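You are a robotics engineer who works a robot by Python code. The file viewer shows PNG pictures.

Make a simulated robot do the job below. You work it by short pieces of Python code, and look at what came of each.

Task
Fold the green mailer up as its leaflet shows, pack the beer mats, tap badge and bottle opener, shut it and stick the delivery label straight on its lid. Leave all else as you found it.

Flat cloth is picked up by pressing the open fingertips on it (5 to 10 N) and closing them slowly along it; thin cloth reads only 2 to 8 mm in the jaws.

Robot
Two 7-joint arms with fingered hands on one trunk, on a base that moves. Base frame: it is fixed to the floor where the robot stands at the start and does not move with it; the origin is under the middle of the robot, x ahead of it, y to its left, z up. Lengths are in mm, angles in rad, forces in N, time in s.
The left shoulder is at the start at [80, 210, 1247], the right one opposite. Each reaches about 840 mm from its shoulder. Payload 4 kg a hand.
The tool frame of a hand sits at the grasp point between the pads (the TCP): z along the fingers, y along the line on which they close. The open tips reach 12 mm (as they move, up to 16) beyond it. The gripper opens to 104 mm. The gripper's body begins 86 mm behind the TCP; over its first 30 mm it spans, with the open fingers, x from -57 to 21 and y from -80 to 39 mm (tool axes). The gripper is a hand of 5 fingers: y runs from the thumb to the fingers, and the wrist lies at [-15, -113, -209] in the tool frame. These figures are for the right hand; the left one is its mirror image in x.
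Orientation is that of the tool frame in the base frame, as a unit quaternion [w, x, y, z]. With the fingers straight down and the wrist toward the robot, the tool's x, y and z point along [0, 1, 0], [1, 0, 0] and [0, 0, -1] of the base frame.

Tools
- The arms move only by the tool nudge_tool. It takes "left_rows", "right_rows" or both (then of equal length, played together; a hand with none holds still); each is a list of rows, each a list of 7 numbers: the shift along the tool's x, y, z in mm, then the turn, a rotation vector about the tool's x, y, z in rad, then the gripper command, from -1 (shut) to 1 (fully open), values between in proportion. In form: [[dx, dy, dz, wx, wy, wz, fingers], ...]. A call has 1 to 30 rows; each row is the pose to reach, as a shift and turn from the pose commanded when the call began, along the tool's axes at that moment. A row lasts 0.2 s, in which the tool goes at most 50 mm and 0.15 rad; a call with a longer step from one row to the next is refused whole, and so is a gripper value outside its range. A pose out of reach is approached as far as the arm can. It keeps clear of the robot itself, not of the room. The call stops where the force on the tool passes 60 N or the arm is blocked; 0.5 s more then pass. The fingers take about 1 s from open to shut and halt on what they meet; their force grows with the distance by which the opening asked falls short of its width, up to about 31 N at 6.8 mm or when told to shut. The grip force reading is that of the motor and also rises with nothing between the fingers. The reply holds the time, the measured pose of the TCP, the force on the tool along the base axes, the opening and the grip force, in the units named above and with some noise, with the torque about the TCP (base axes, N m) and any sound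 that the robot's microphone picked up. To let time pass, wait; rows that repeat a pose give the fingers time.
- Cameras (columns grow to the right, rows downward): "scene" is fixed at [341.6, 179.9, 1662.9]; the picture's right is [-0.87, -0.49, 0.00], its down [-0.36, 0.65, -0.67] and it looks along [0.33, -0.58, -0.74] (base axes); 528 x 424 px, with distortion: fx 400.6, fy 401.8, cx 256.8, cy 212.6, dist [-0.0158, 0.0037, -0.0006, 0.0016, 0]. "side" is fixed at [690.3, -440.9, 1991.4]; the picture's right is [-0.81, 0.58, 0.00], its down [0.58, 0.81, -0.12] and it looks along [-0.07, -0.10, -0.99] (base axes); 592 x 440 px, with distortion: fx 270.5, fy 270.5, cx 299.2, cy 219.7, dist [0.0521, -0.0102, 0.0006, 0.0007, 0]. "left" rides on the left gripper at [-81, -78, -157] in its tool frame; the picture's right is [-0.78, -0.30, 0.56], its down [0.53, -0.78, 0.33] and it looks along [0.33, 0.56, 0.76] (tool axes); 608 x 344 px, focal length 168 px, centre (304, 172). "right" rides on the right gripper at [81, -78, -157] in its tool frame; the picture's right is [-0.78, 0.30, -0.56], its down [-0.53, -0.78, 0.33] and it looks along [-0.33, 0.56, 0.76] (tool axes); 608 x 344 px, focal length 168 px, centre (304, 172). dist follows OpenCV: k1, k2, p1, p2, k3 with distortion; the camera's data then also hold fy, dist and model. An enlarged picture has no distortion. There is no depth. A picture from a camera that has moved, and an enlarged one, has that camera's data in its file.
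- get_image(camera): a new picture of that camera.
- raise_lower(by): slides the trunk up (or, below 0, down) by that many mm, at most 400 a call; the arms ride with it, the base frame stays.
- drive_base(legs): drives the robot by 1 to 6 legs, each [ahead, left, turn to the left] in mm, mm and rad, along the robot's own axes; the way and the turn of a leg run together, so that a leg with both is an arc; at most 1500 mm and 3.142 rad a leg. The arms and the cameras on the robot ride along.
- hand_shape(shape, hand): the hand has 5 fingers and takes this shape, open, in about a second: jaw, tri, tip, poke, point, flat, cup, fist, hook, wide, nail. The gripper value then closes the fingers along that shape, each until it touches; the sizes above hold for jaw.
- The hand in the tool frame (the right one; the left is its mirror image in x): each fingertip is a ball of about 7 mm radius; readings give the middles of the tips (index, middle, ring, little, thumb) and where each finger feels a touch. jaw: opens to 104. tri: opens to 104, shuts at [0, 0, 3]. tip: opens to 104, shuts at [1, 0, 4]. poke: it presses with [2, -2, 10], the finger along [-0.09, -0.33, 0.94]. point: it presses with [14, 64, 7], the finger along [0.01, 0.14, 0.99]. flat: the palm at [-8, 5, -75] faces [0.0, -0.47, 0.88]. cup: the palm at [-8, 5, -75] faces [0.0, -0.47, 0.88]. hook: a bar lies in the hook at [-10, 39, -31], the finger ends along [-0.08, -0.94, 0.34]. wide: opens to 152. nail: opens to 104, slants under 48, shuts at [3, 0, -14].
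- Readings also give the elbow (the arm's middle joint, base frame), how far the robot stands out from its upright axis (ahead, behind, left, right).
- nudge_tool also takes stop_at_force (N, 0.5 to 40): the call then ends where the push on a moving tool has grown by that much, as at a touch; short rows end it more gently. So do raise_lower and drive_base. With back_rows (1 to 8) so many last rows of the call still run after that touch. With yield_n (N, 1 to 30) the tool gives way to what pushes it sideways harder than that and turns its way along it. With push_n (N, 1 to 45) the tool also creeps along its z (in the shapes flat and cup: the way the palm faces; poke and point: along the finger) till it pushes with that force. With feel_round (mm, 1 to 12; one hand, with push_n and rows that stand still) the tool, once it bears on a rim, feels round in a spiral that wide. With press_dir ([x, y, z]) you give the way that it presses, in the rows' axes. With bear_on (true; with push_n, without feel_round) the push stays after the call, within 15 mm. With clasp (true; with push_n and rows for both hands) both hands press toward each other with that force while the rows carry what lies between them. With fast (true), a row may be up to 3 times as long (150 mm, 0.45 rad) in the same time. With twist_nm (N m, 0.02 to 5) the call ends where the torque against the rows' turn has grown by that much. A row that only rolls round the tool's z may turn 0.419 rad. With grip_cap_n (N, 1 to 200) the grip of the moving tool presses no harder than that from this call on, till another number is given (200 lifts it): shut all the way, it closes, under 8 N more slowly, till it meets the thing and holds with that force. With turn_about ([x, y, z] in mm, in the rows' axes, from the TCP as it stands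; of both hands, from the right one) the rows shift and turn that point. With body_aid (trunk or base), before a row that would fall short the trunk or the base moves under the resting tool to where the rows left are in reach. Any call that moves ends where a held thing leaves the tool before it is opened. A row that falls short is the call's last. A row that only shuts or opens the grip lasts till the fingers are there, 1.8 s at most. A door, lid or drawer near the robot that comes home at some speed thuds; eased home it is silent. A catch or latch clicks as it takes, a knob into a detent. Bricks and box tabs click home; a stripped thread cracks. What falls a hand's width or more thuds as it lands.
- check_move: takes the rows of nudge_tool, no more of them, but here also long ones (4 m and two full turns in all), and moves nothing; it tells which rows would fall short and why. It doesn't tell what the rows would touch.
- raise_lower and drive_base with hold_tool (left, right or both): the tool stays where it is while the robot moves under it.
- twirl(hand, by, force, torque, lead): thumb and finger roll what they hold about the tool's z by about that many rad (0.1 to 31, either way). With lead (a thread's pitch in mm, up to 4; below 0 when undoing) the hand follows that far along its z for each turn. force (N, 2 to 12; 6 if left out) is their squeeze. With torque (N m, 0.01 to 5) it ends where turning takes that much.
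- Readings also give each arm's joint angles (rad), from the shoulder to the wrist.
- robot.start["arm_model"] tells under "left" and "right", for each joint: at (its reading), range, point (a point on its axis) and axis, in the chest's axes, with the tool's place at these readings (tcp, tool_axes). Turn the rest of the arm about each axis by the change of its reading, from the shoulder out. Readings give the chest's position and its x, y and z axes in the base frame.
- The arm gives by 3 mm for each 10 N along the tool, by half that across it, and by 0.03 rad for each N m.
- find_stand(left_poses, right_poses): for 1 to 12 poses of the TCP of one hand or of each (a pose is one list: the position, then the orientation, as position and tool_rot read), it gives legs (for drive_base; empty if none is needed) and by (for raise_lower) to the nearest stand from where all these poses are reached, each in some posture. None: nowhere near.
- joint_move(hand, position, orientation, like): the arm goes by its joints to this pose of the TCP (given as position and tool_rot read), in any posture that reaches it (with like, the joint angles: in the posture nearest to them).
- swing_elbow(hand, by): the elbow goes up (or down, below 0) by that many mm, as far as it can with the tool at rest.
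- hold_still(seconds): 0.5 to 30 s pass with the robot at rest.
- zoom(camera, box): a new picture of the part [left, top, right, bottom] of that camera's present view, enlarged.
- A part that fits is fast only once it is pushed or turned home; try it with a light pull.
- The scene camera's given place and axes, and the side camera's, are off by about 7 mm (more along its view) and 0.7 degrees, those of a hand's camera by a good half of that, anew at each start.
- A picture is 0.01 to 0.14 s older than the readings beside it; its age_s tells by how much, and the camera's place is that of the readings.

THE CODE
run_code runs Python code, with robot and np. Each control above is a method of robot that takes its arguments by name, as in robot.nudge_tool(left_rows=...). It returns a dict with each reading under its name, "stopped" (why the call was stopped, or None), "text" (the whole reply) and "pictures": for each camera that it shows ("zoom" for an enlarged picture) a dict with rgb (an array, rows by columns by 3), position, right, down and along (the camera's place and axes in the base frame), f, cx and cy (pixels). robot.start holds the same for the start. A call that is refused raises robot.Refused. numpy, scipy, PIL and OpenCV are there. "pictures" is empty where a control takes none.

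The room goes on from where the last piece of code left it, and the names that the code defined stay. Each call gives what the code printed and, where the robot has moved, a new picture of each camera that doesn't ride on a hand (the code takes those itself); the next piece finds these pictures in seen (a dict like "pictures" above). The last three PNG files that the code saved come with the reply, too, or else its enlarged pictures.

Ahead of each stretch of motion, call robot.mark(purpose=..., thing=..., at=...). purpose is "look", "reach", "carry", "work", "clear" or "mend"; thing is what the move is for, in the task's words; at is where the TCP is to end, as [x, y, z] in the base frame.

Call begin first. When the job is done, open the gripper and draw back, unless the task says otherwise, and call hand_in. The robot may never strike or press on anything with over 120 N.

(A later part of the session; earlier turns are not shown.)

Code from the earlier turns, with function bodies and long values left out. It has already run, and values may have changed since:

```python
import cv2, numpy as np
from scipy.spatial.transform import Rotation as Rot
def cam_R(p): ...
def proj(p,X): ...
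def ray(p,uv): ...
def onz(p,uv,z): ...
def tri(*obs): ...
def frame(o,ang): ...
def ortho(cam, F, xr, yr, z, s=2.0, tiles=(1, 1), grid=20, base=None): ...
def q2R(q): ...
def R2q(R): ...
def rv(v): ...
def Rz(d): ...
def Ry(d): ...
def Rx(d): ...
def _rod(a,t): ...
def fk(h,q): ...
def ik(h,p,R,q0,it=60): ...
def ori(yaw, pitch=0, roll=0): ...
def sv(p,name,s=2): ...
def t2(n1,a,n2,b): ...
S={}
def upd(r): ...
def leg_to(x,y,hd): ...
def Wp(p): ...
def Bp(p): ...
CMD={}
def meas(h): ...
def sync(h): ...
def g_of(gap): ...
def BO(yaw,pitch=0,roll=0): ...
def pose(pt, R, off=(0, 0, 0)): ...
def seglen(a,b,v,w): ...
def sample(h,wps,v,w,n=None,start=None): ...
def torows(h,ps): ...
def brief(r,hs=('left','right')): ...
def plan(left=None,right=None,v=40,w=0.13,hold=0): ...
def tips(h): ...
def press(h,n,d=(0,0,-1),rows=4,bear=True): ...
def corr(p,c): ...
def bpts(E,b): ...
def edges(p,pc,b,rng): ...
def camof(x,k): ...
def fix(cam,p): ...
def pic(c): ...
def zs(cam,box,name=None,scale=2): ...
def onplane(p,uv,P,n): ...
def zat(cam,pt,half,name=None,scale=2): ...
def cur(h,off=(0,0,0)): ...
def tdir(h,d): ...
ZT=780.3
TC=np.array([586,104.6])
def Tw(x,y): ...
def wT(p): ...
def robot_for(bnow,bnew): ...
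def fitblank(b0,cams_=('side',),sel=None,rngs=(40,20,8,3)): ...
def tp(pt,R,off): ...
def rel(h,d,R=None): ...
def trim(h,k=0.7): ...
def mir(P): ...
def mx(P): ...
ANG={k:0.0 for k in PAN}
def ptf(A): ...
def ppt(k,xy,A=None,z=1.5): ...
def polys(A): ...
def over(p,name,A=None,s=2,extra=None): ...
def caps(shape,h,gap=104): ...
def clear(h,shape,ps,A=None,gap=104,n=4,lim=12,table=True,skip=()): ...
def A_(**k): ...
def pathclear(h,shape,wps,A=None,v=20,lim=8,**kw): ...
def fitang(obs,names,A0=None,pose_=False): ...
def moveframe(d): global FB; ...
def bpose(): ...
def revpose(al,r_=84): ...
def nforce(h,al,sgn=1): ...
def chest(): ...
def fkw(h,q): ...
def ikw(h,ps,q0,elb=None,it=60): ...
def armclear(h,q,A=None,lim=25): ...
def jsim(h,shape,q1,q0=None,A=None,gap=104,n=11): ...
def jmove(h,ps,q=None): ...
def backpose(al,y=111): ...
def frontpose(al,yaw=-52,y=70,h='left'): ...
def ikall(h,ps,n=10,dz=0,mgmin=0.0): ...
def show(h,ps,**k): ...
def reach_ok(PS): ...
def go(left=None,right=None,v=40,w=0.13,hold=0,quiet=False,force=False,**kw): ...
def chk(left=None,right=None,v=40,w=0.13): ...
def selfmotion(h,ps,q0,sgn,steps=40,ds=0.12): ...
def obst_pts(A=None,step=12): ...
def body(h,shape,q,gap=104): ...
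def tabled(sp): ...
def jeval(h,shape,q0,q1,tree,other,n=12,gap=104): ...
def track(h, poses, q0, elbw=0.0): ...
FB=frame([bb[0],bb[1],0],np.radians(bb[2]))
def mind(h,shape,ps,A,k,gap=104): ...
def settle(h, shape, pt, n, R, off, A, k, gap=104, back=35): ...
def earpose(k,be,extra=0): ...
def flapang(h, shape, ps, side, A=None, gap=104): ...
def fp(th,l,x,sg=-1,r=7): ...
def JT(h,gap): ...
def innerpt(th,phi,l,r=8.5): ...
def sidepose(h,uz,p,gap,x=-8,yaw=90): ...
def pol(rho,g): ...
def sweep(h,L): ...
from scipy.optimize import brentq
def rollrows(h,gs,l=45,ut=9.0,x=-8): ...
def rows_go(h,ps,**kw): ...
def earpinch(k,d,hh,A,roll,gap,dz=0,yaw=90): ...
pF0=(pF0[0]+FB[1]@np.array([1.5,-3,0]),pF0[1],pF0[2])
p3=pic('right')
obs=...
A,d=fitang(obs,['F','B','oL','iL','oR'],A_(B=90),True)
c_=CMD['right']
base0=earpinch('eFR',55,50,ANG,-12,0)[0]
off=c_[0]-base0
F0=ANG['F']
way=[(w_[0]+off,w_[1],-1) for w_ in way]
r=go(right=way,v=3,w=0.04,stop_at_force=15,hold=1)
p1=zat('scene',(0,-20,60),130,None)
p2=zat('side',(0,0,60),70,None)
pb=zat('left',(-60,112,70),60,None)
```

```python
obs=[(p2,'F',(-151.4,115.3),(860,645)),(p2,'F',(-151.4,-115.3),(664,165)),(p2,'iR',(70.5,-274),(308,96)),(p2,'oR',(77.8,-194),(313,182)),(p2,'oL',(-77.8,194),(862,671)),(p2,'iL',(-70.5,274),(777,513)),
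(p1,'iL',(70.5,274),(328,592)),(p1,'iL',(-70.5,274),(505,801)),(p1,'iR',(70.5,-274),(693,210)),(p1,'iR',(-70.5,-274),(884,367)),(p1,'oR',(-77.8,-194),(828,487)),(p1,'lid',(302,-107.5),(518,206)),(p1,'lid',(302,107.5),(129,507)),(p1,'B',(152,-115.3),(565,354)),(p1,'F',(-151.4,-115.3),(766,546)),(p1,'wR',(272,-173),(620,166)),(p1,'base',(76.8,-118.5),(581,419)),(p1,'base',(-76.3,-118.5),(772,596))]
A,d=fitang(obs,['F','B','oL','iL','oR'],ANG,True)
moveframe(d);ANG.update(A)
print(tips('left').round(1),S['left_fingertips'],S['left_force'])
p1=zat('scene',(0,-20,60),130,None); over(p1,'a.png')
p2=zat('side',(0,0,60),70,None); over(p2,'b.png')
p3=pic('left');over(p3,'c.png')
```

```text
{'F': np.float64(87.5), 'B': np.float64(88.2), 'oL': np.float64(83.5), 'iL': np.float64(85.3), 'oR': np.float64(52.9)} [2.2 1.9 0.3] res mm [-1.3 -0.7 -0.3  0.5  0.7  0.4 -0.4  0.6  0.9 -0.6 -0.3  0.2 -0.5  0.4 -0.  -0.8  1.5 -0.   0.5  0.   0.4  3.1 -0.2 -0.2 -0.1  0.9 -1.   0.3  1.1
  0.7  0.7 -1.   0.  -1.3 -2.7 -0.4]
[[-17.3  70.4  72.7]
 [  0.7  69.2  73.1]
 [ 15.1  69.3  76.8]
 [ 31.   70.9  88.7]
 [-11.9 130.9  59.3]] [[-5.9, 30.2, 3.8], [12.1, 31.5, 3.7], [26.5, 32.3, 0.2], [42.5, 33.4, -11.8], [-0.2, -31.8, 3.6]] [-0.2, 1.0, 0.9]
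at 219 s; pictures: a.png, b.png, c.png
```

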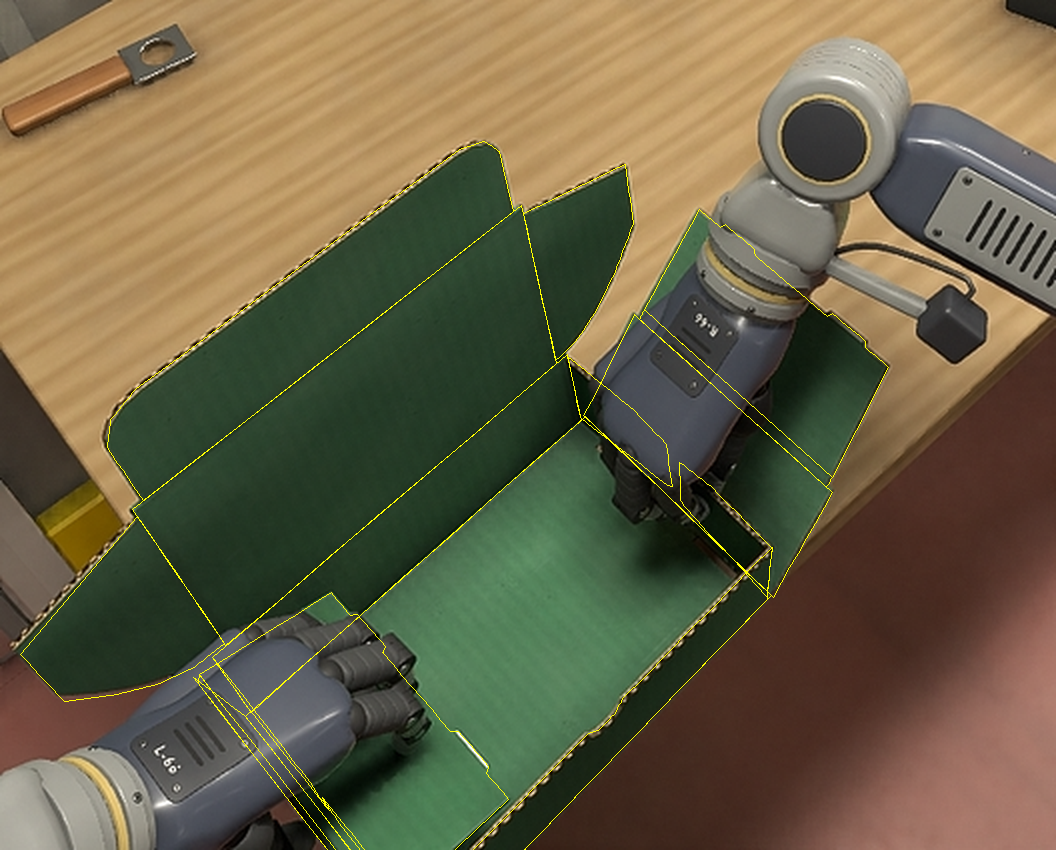

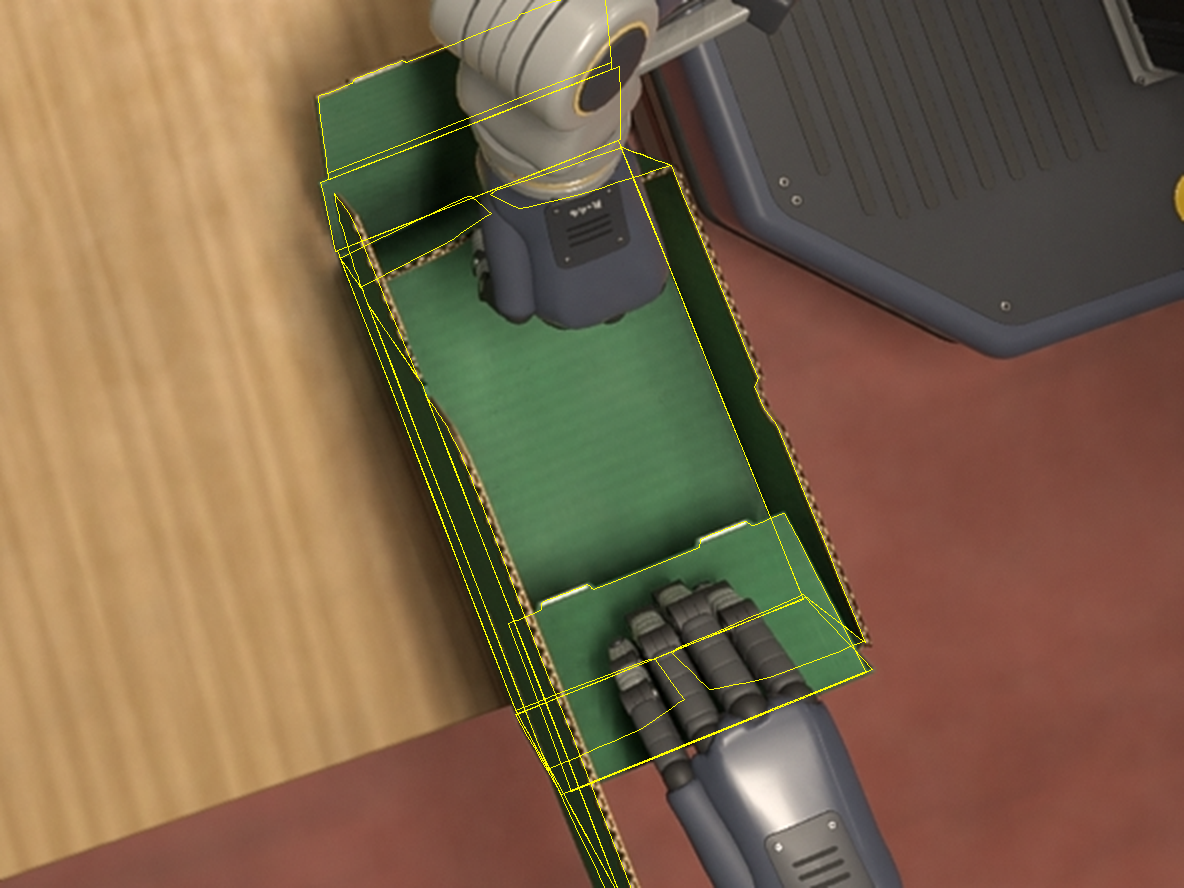

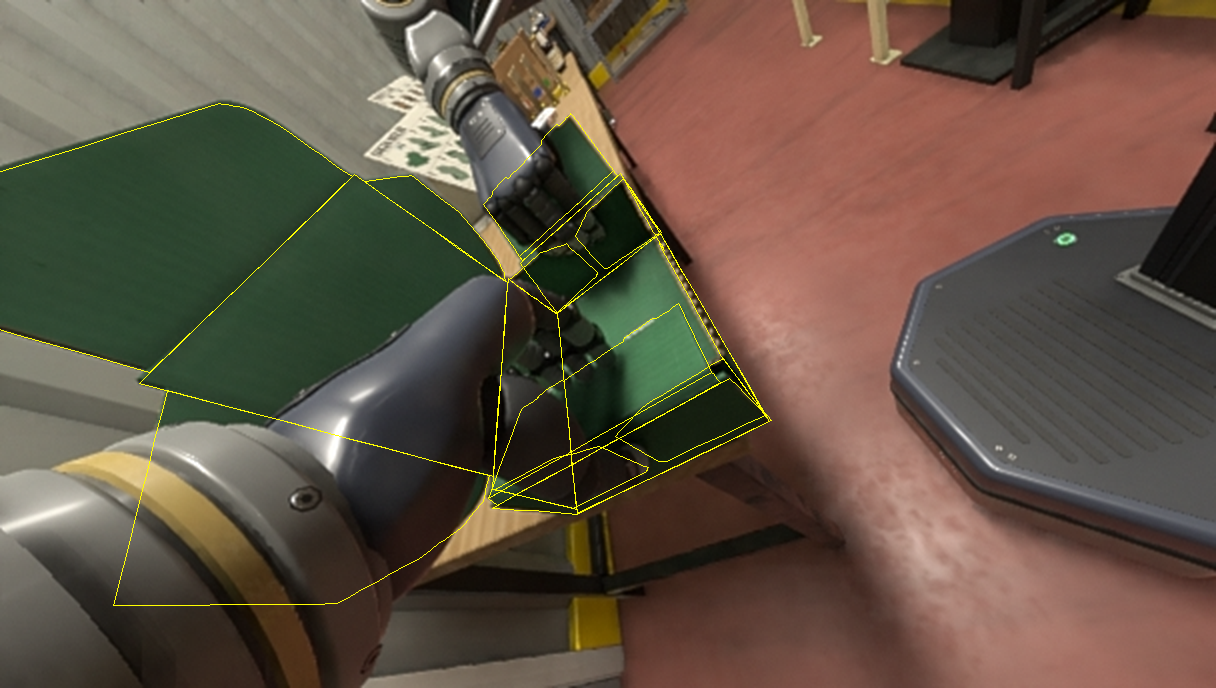

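```python
def rollrows(h,gs,l=45,ut=7.5,x=-8):
    out=[]
    pf=lambda ph: float(np.interp(ph,[105,125,145,200],[14,6,0,0]))
    for g in gs:
        f=lambda ph: innerpt(90,ph,l)[0]+(g+15)*np.cos(np.radians(pf(ph)))-ut
        ph=brentq(f,112,200) if f(112)*f(200)<0 else 112
        out.append(sidepose(h,innerpt(90,ph,l),pf(ph),g,x));print(g,round(ph),end='; ')
    return out
c_=CMD['left'];print(Bp(c_[0]).round(1))
s0=sidepose('left',innerpt(90,112,45)+[-1.5,0],11,47,-10);print(Bp(s0[0]).round(1),Bp(s0[0]+s0[1]@np.array([0,-47/2-8,3])).round(1))
ps=sample('left',[s0],2.5,0.05)+rollrows('left',[43.5,40,36.5,33],x=-10)
pr=[(CMD['left'][0],CMD['left'][1],0)]+ps
print([ (round(np.linalg.norm(b[0]-a[0]),1),round(np.linalg.norm(Rot.from_matrix(a[1].T@b[1]).as_rotvec()),2)) for a,b in zip(pr,pr[1:])])
robot.mark(purpose='work',thing='left inner side wall of the mailer',at=[float(v) for v in ps[-1][0]])
r=rows_go('left',ps+[ps[-1]],stop_at_force=14)
print(r['stopped'],tips('left').round(0),S['left_fingertips'],S['right_force'])
A=A_(oL=90,rL=55,iL=92)
p1=zat('scene',(0,20,60),130,None); over(p1,'a.png',A)
p2=zat('side',(0,60,60),55,None); over(p2,'b.png',A)
pb=zat('left',(-60,112,70),60,None);over(pb,'c.png',A)
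```

```text
[-13.   99.8  71.8]
[-10.   96.9  69.6] [-10.  127.2  60.6]
43.5 116; 40 127; 36.5 136; 33 143; [(np.float64(2.4), np.float64(0.02)), (np.float64(2.4), np.float64(0.02)), (np.float64(2.1), np.float64(0.02)), (np.float64(6.9), np.float64(0.08)), (np.float64(5.3), np.float64(0.05)), (np.float64(4.2), np.float64(0.04))]
left B [ -7.6 102.7  49.4] err [ 2.4  1.1 -2.2] rot err 0.005 F [0.6 2.1 1.5] gap 28.9 gf 6.2 elb [-265.  300.  156.]
  > left_touch: [[-5.7, 15.6, 6.9], [10.9, 15.7, 6.8], -, -, [0.6, -14.0, 2.0]]
  > right_touch: [[4.6, 2.0, 4.3], [-10.0, 1.8, 3.4], -, -, [-0.5, -0.3, 2.3]]
  > left joints allow a turn about the tool's z of: [2.094, -2.618]
None [[-13.  82.  46.]
 [  4.  82.  46.]
 [ 20.  83.  49.]
 [ 36.  82.  61.]
 [ -7. 123.  47.]] [[-5.6, 20.9, 4.0], [11.8, 20.8, 3.2], [27.5, 19.7, 0.1], [43.3, 21.1, -11.6], [0.2, -20.2, 1.8]] [0.3, -1.1, 2.4]
at 221 s; pictures: scene, side, a.png, b.png, c.png
```

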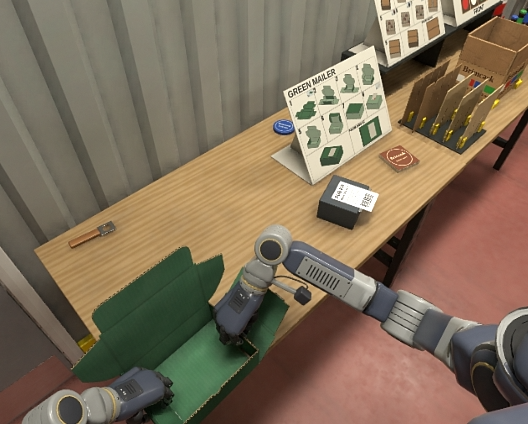

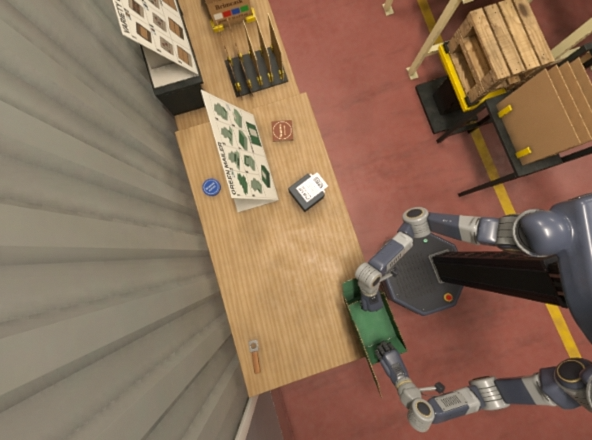

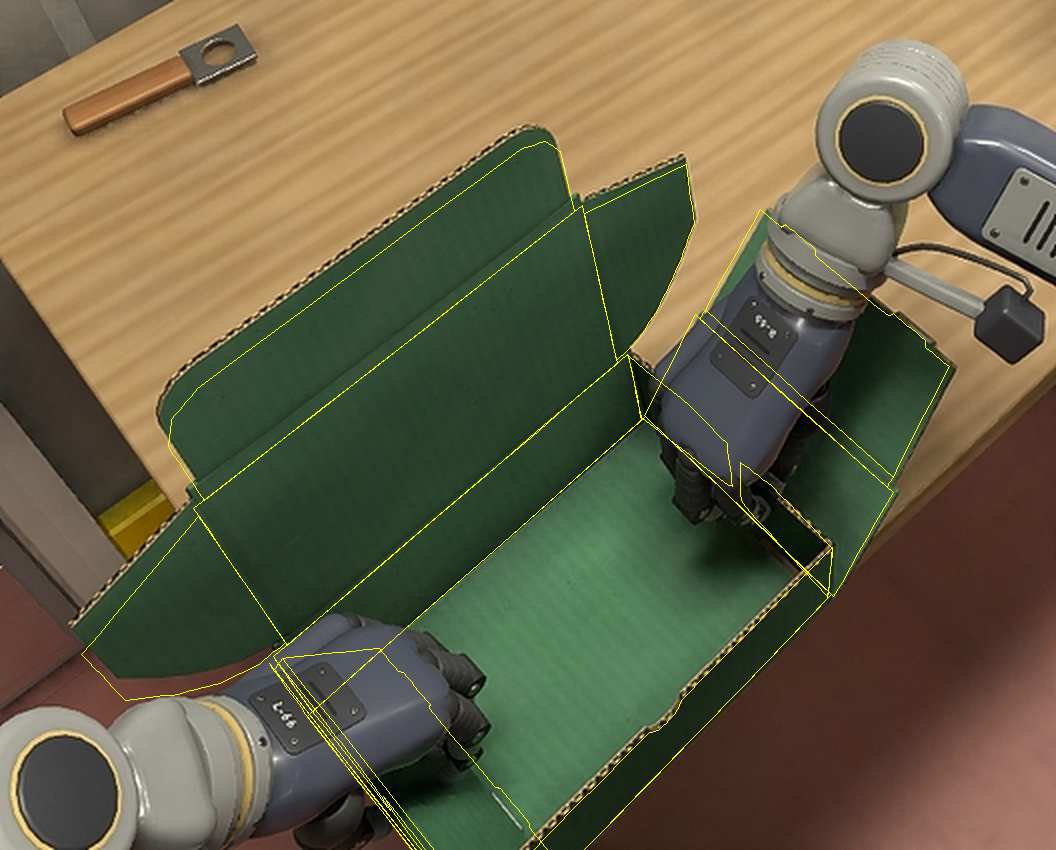

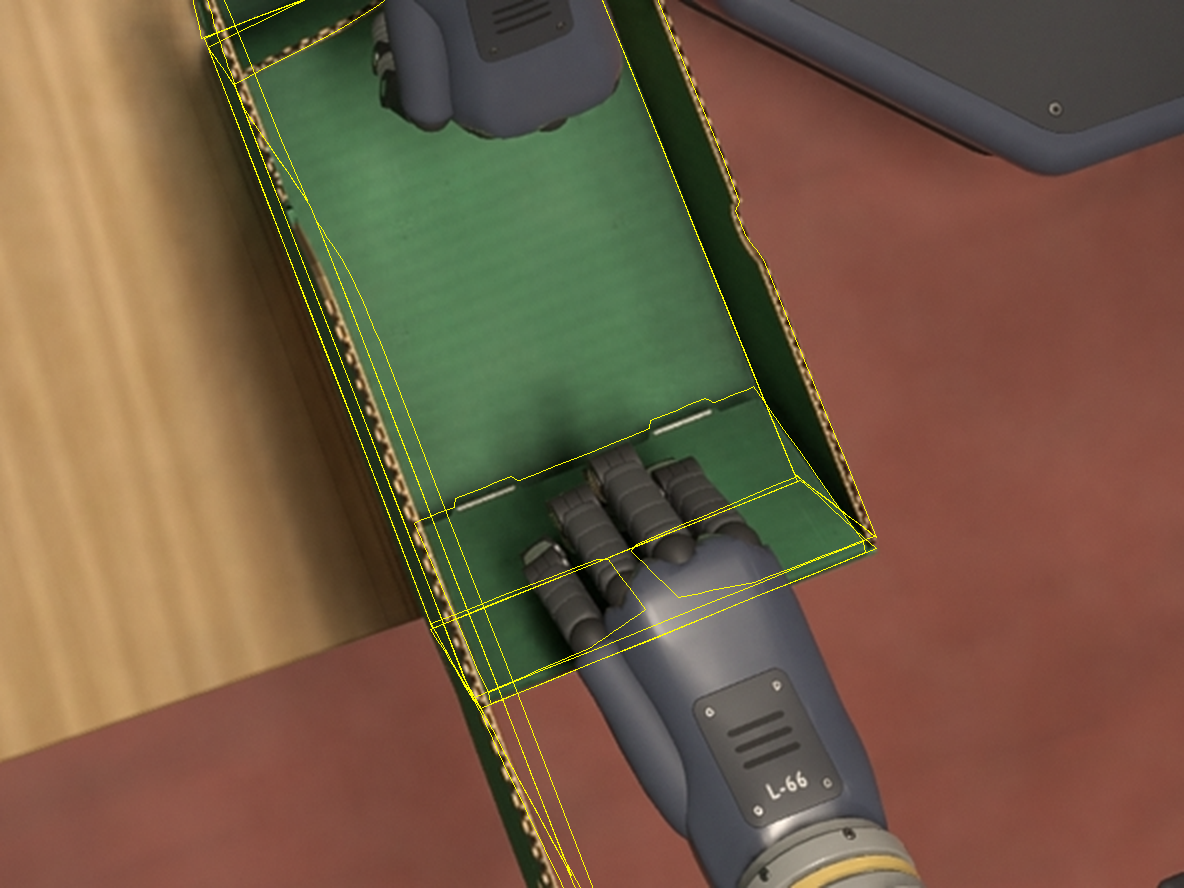

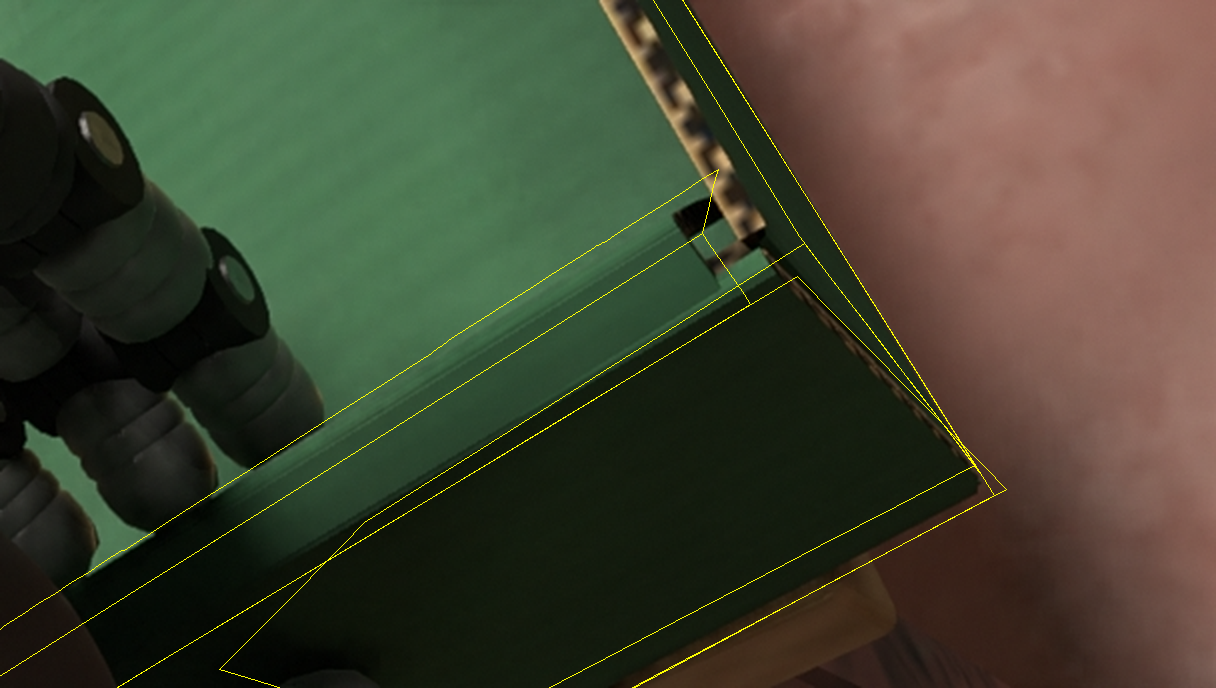

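```python
ps=rollrows('left',[26,22,18,14,10],l=46,ut=6.5,x=-10)
ps=[(p,R,g) for (p,R,_),g in zip(ps,[g_of(x) for x in(28,23,18,12,0)])]
robot.mark(purpose='work',thing='left inner side wall of the mailer',at=[float(v) for v in ps[-1][0]])
r=rows_go('left',ps+[ps[-1]]*3,stop_at_force=16,grip_cap_n=22)
print(r['stopped'],tips('left').round(0),S['left_fingertips'],S['right_force'])
print([l for l in r['text'].split('\n') if 'sound' in l.lower() or 'click' in l.lower() or 'hear' in l.lower()])
A=A_(oL=90,rL=90,iL=90)
p1=zat('scene',(0,20,60),130,None); over(p1,'a.png',A)
p2=zat('side',(0,90,40),35,'b.png')
pb=zat('right',(-20,112,30),50,'c.png')
```

```text
26 154; 22 160; 18 166; 14 171; 10 176; left B [ -8.1 110.4  35.8] err [ 1.9 -1.6  0.4] rot err 0.010 F [ 1.1 -2.5  7.8] gap 15.6 gf 21.8 elb [-270.  301.  149.]
  > left_mean force: [-0.14, -2.25, 7.43]
  > left_touch: [[-5.8, 7.4, 3.0], [11.1, 7.3, 2.6], [27.4, 8.2, -0.6], [42.4, 8.3, -12.3], [0.3, -0.7, -0.2]]
  > right_mean force: [-0.07, -0.94, 0.73]
  > right_touch: [[3.0, 3.0, 4.3], [-11.4, 2.8, 3.9], -, -, [0.5, -0.9, 1.5]]
  > left joints allow a turn about the tool's z of: [2.094, -2.793]
None [[-13.  99.  32.]
 [  3.  98.  34.]
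 [ 20.  97.  36.]
 [ 35.  97.  48.]
 [ -8. 117.  36.]] [[-5.0, 11.5, 3.3], [11.0, 12.7, 2.2], [27.8, 13.3, -0.3], [43.2, 13.1, -11.4], [0.0, -6.4, -0.1]] [-0.4, -1.1, 0.7]
[]
at 223 s; pictures: scene, side, a.png, b.png, c.png
```

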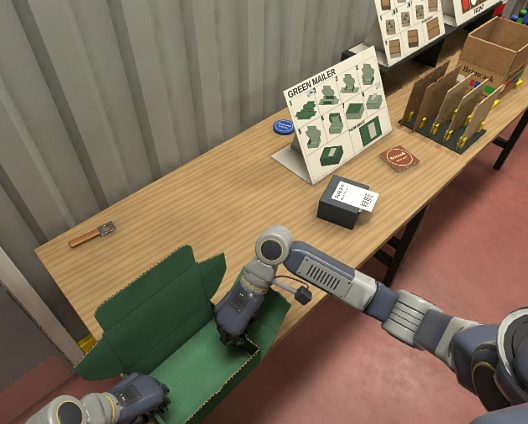

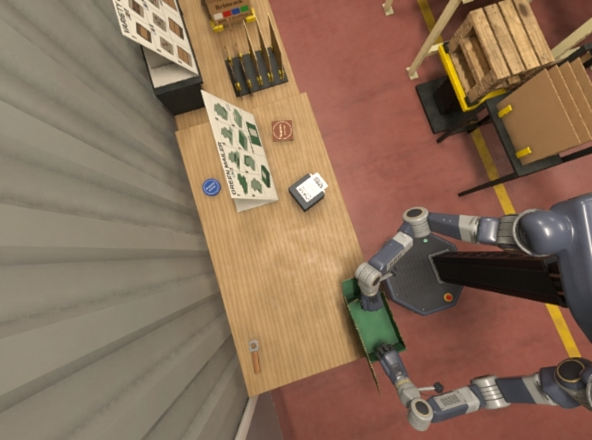

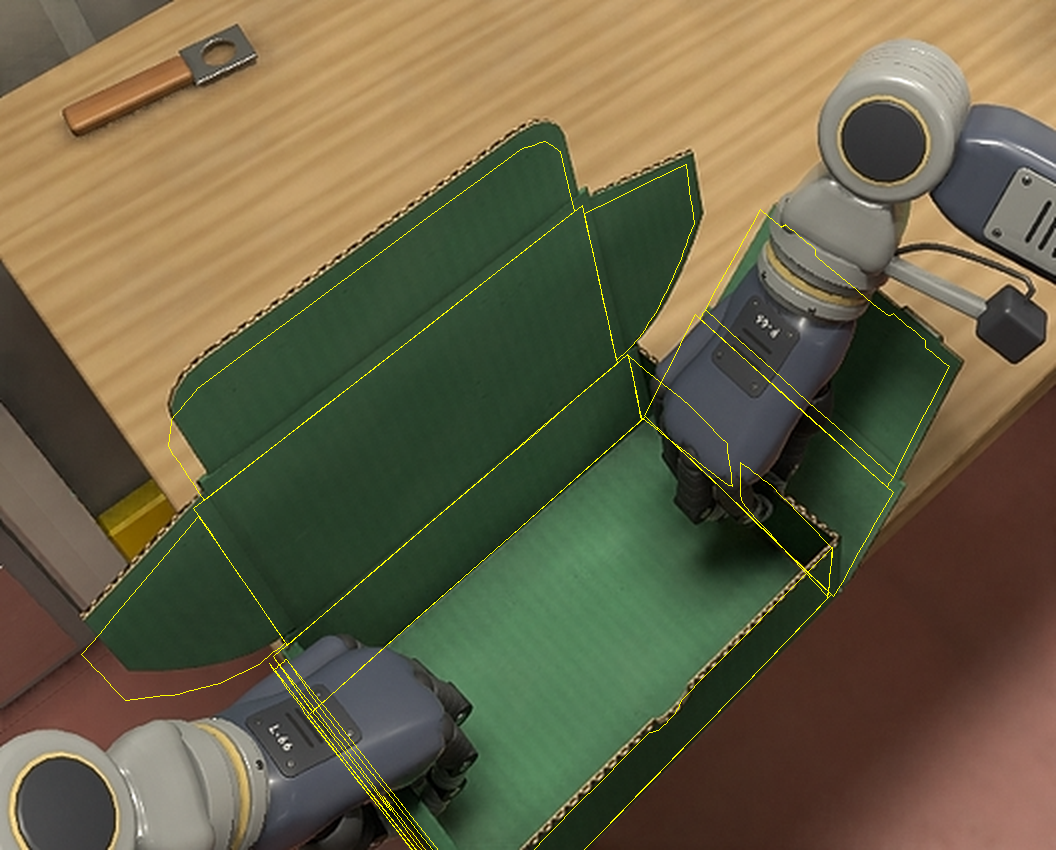

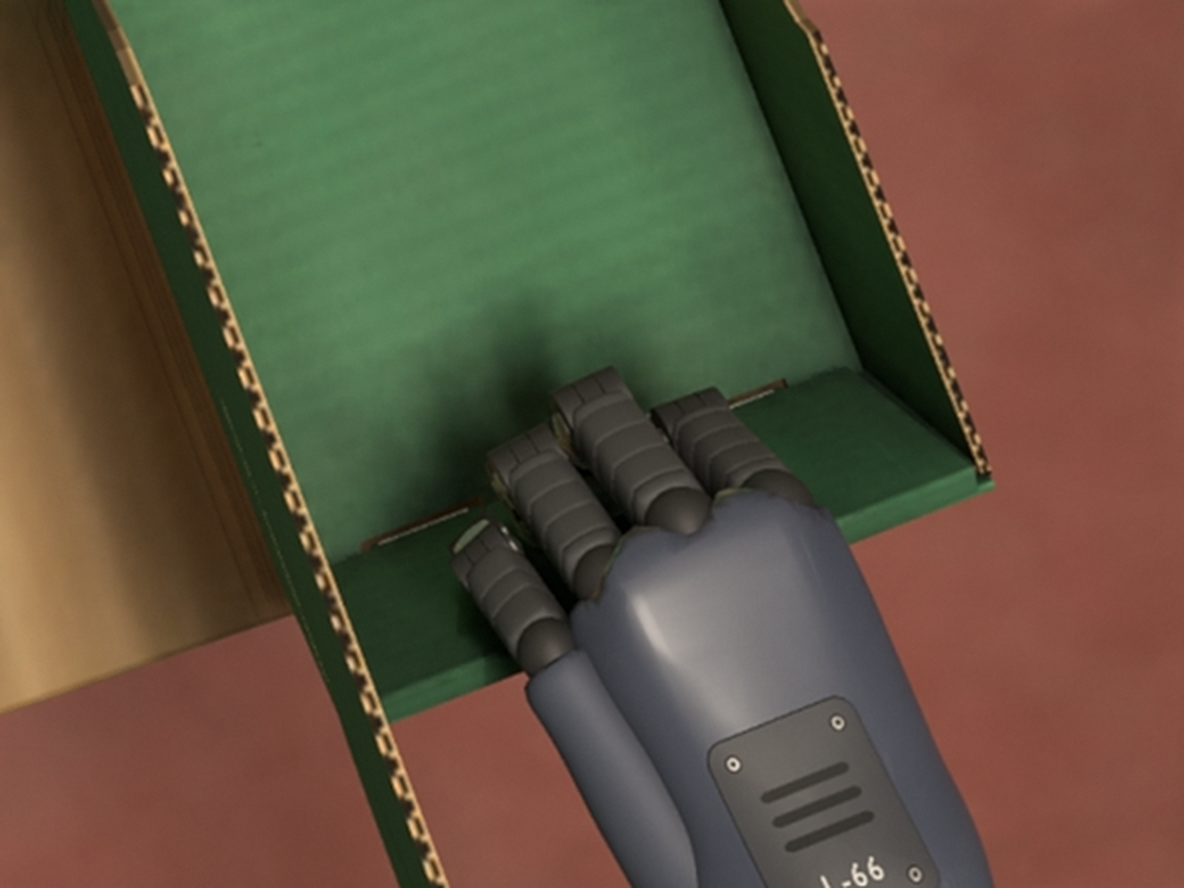

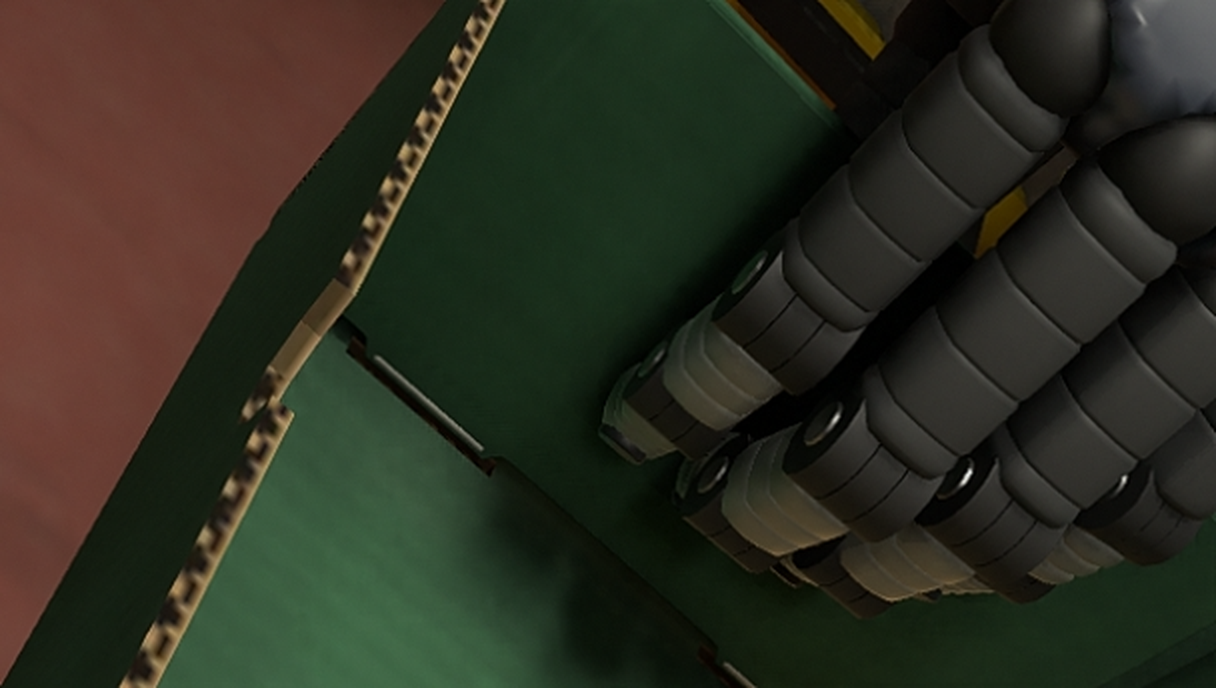

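```python
print(r['text'])
pb=zat('right',(-40,112,3),16,'a.png')
pc=zat('scene',(-40,112,20),30,'b.png')
pd=zat('left',(-60,112,40),70,'c.png')
```

```text
t: 222.6
left_position: [632.6, 83.9, 816.1]
left_tool_rot: [0.002, 0.992, -0.129, 0.004]
left_force: [0.4, -2.7, 7.8]
left_mean force: [-0.14, -2.25, 7.43]
left_torque: [-0.02, 0.01, -0.06]
left_finger_gap: 15.6
left_grasp_force: 21.8
left_shape: jaw
left_fingertips: [[-5.0, 11.5, 3.3], [11.0, 12.7, 2.2], [27.8, 13.3, -0.3], [43.2, 13.1, -11.4], [0.0, -6.4, -0.1]]
left_touch: [[-5.8, 7.4, 3.0], [11.1, 7.3, 2.6], [27.4, 8.2, -0.6], [42.4, 8.3, -12.3], [0.3, -0.7, -0.2]]
left_joint angles: [0.543, 0.646, -0.724, 1.344, 1.054, -1.641, -1.236]
left_elbow: [427.4, 334.0, 929.1]
right_position: [558.0, -133.9, 833.6]
right_tool_rot: [-0.005, 0.13, 0.992, 0.001]
right_force: [-0.4, -1.1, 0.7]
right_mean force: [-0.07, -0.94, 0.73]
right_torque: [0.03, -0.02, 0.05]
right_finger_gap: 0.0
right_grasp_force: 20.3
right_shape: jaw
right_fingertips: [[3.9, 6.1, 3.8], [-11.4, 7.5, 4.2], [-27.8, -0.1, -1.8], [-41.7, 4.6, -13.4], [-1.3, -5.3, 2.4]]
right_touch: [[3.0, 3.0, 4.3], [-11.4, 2.8, 3.9], -, -, [0.5, -0.9, 1.5]]
right_joint angles: [0.545, 0.754, -0.908, 1.351, 1.201, -1.585, -1.148]
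right_elbow: [259.6, -278.3, 951.3]
left joints allow a turn about the tool's z of: [2.094, -2.793]
trunk travel left (down, up): [-554.0, 286.0]
robot x, y, heading: [125.8, 105.4, -0.298]
stands out: [552.0, 270.0, 372.0, 397.0]
chest position: [128.1, 100.0, 1179.3]
chest axes: [[0.9554, -0.2954, -0.0021], [0.2954, 0.9554, 0.0006], [0.0018, -0.0012, 1.0]]
at 223 s; pictures: a.png, b.png, c.png
```

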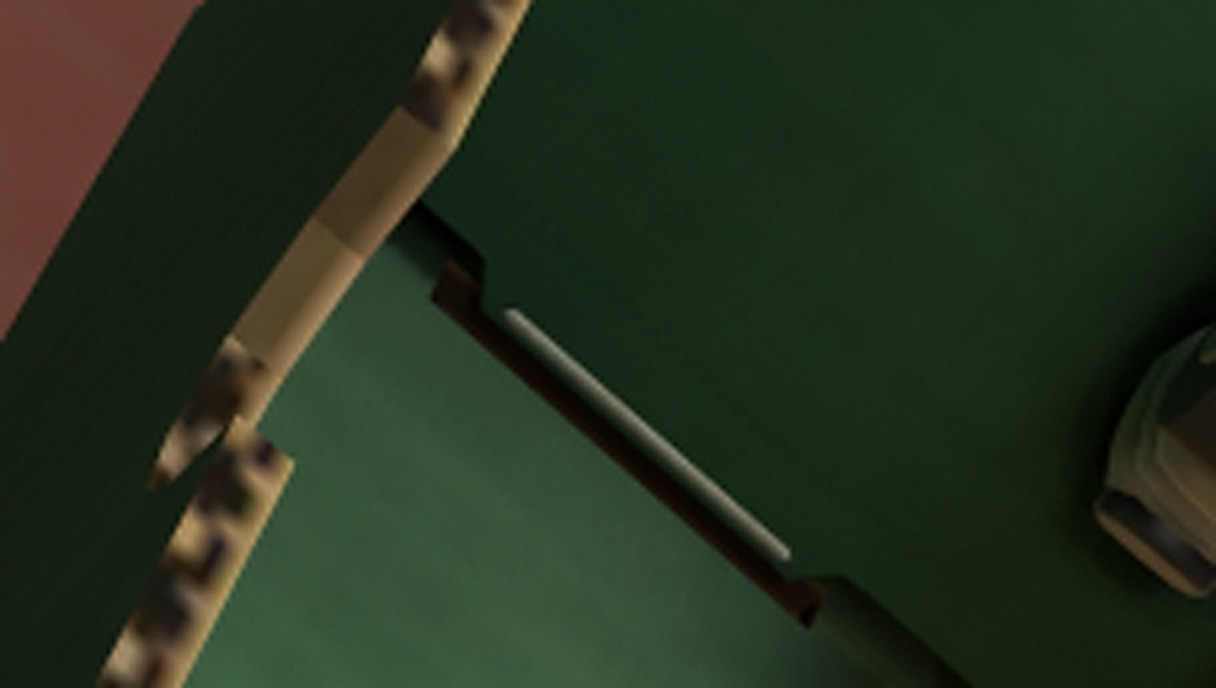

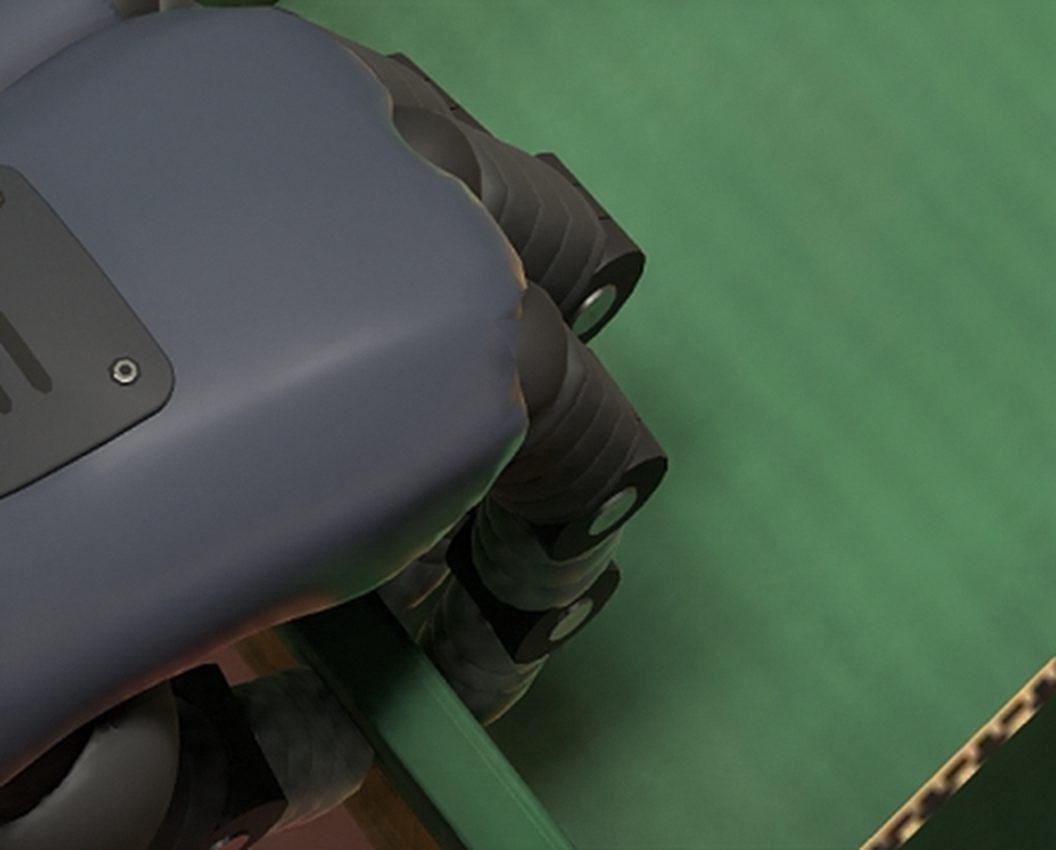

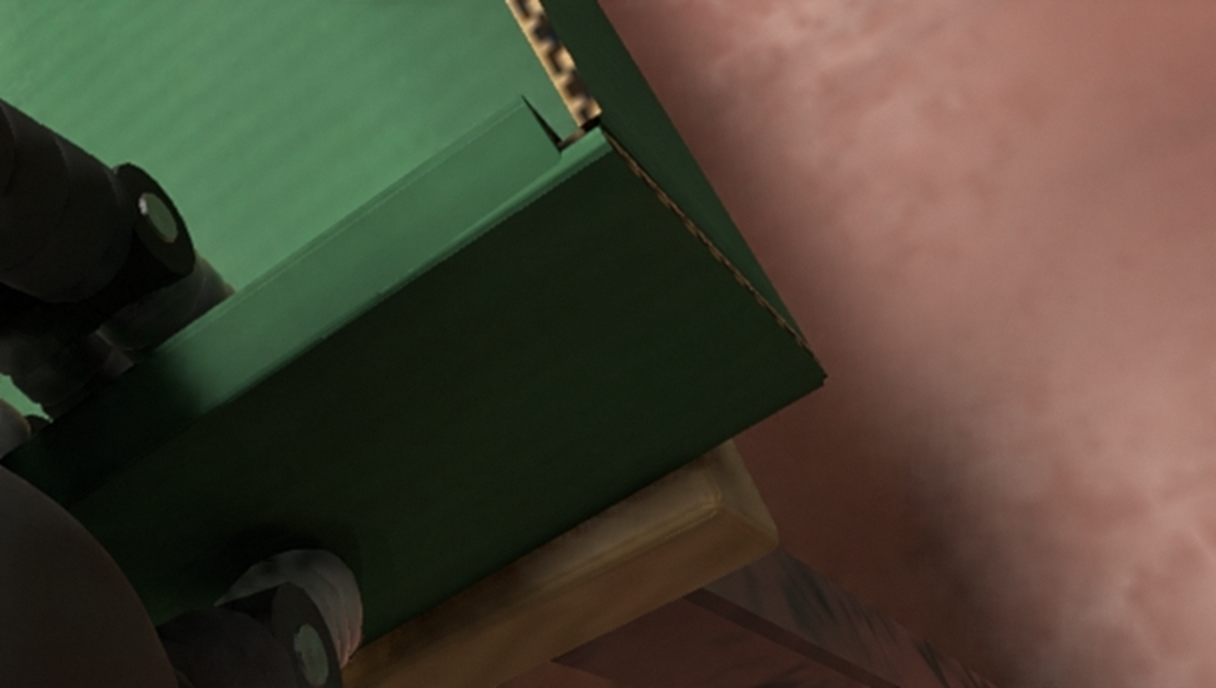

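```python
ANG.update(oL=90,rL=70,iL=110)
obs=[(p1,'iR',(70.5,-274),(771,205)),(p1,'iR',(-70.5,-274),(962,360)),(p1,'oR',(-77.8,-194),(906,483)),(p1,'lid',(302,-107.5),(584,189)),(p1,'lid',(302,107.5),(198,482)),(p1,'B',(152,-115.3),(639,343)),(p1,'F',(-151.4,-115.3),(839,537)),(p1,'wR',(272,-173),(691,152)),(p1,'base',(76.8,-118.5),(651,411)),(p1,'base',(-76.3,-118.5),(842,590)),
(p2,'F',(-151.4,115.3),(984,470)),(p2,'oL',(-77.8,194),(992,484)),(p2,'base',(-56,110),(786,384)),(p2,'base',(56,110),(362,545))]
A,d=fitang(obs,['F','B','oL','oR'],ANG,True)
moveframe(d);ANG.update(A)
print(tips('left').round(1),tips('right').round(1),'table corner',Bp(np.r_[TC,ZT]).round(0))
p1=zat('scene',(0,20,60),130,None); over(p1,'a.png')
p2=zat('side',(0,60,60),55,None); over(p2,'b.png')
pd=zat('left',(-60,112,50),70,None);over(pd,'c.png')
```

```text
{'F': np.float64(89.5), 'B': np.float64(86.1), 'oL': np.float64(89.6), 'oR': np.float64(52.1)} [-0.5 -6.2 -0.4] res mm [ 1.5 -0.4 -0.2  0.7 -1.2  2.   0.   0.3 -0.1  1.4 -2.   1.2 -0.1  0.3 -1.1 -0.5  2.9 -0.3 -0.8 -0.5 -0.3 -0.3  0.2 -0.1 -1.5 -2.4 -0.3 -1.4]
[[-13.3 105.   32.5]
 [  2.7 103.9  33.7]
 [ 19.5 103.4  36.4]
 [ 34.8 103.6  47.6]
 [ -8.4 123.   35.9]] [[ -28.  -107.    49.5]
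 [ -12.7 -105.6   49. ]
 [   3.8 -113.2   54.8]
 [  17.8 -108.5   66.3]
 [ -22.8 -118.4   50.9]] table corner [-59. 125.   0.]
at 223 s; pictures: a.png, b.png, c.png
```

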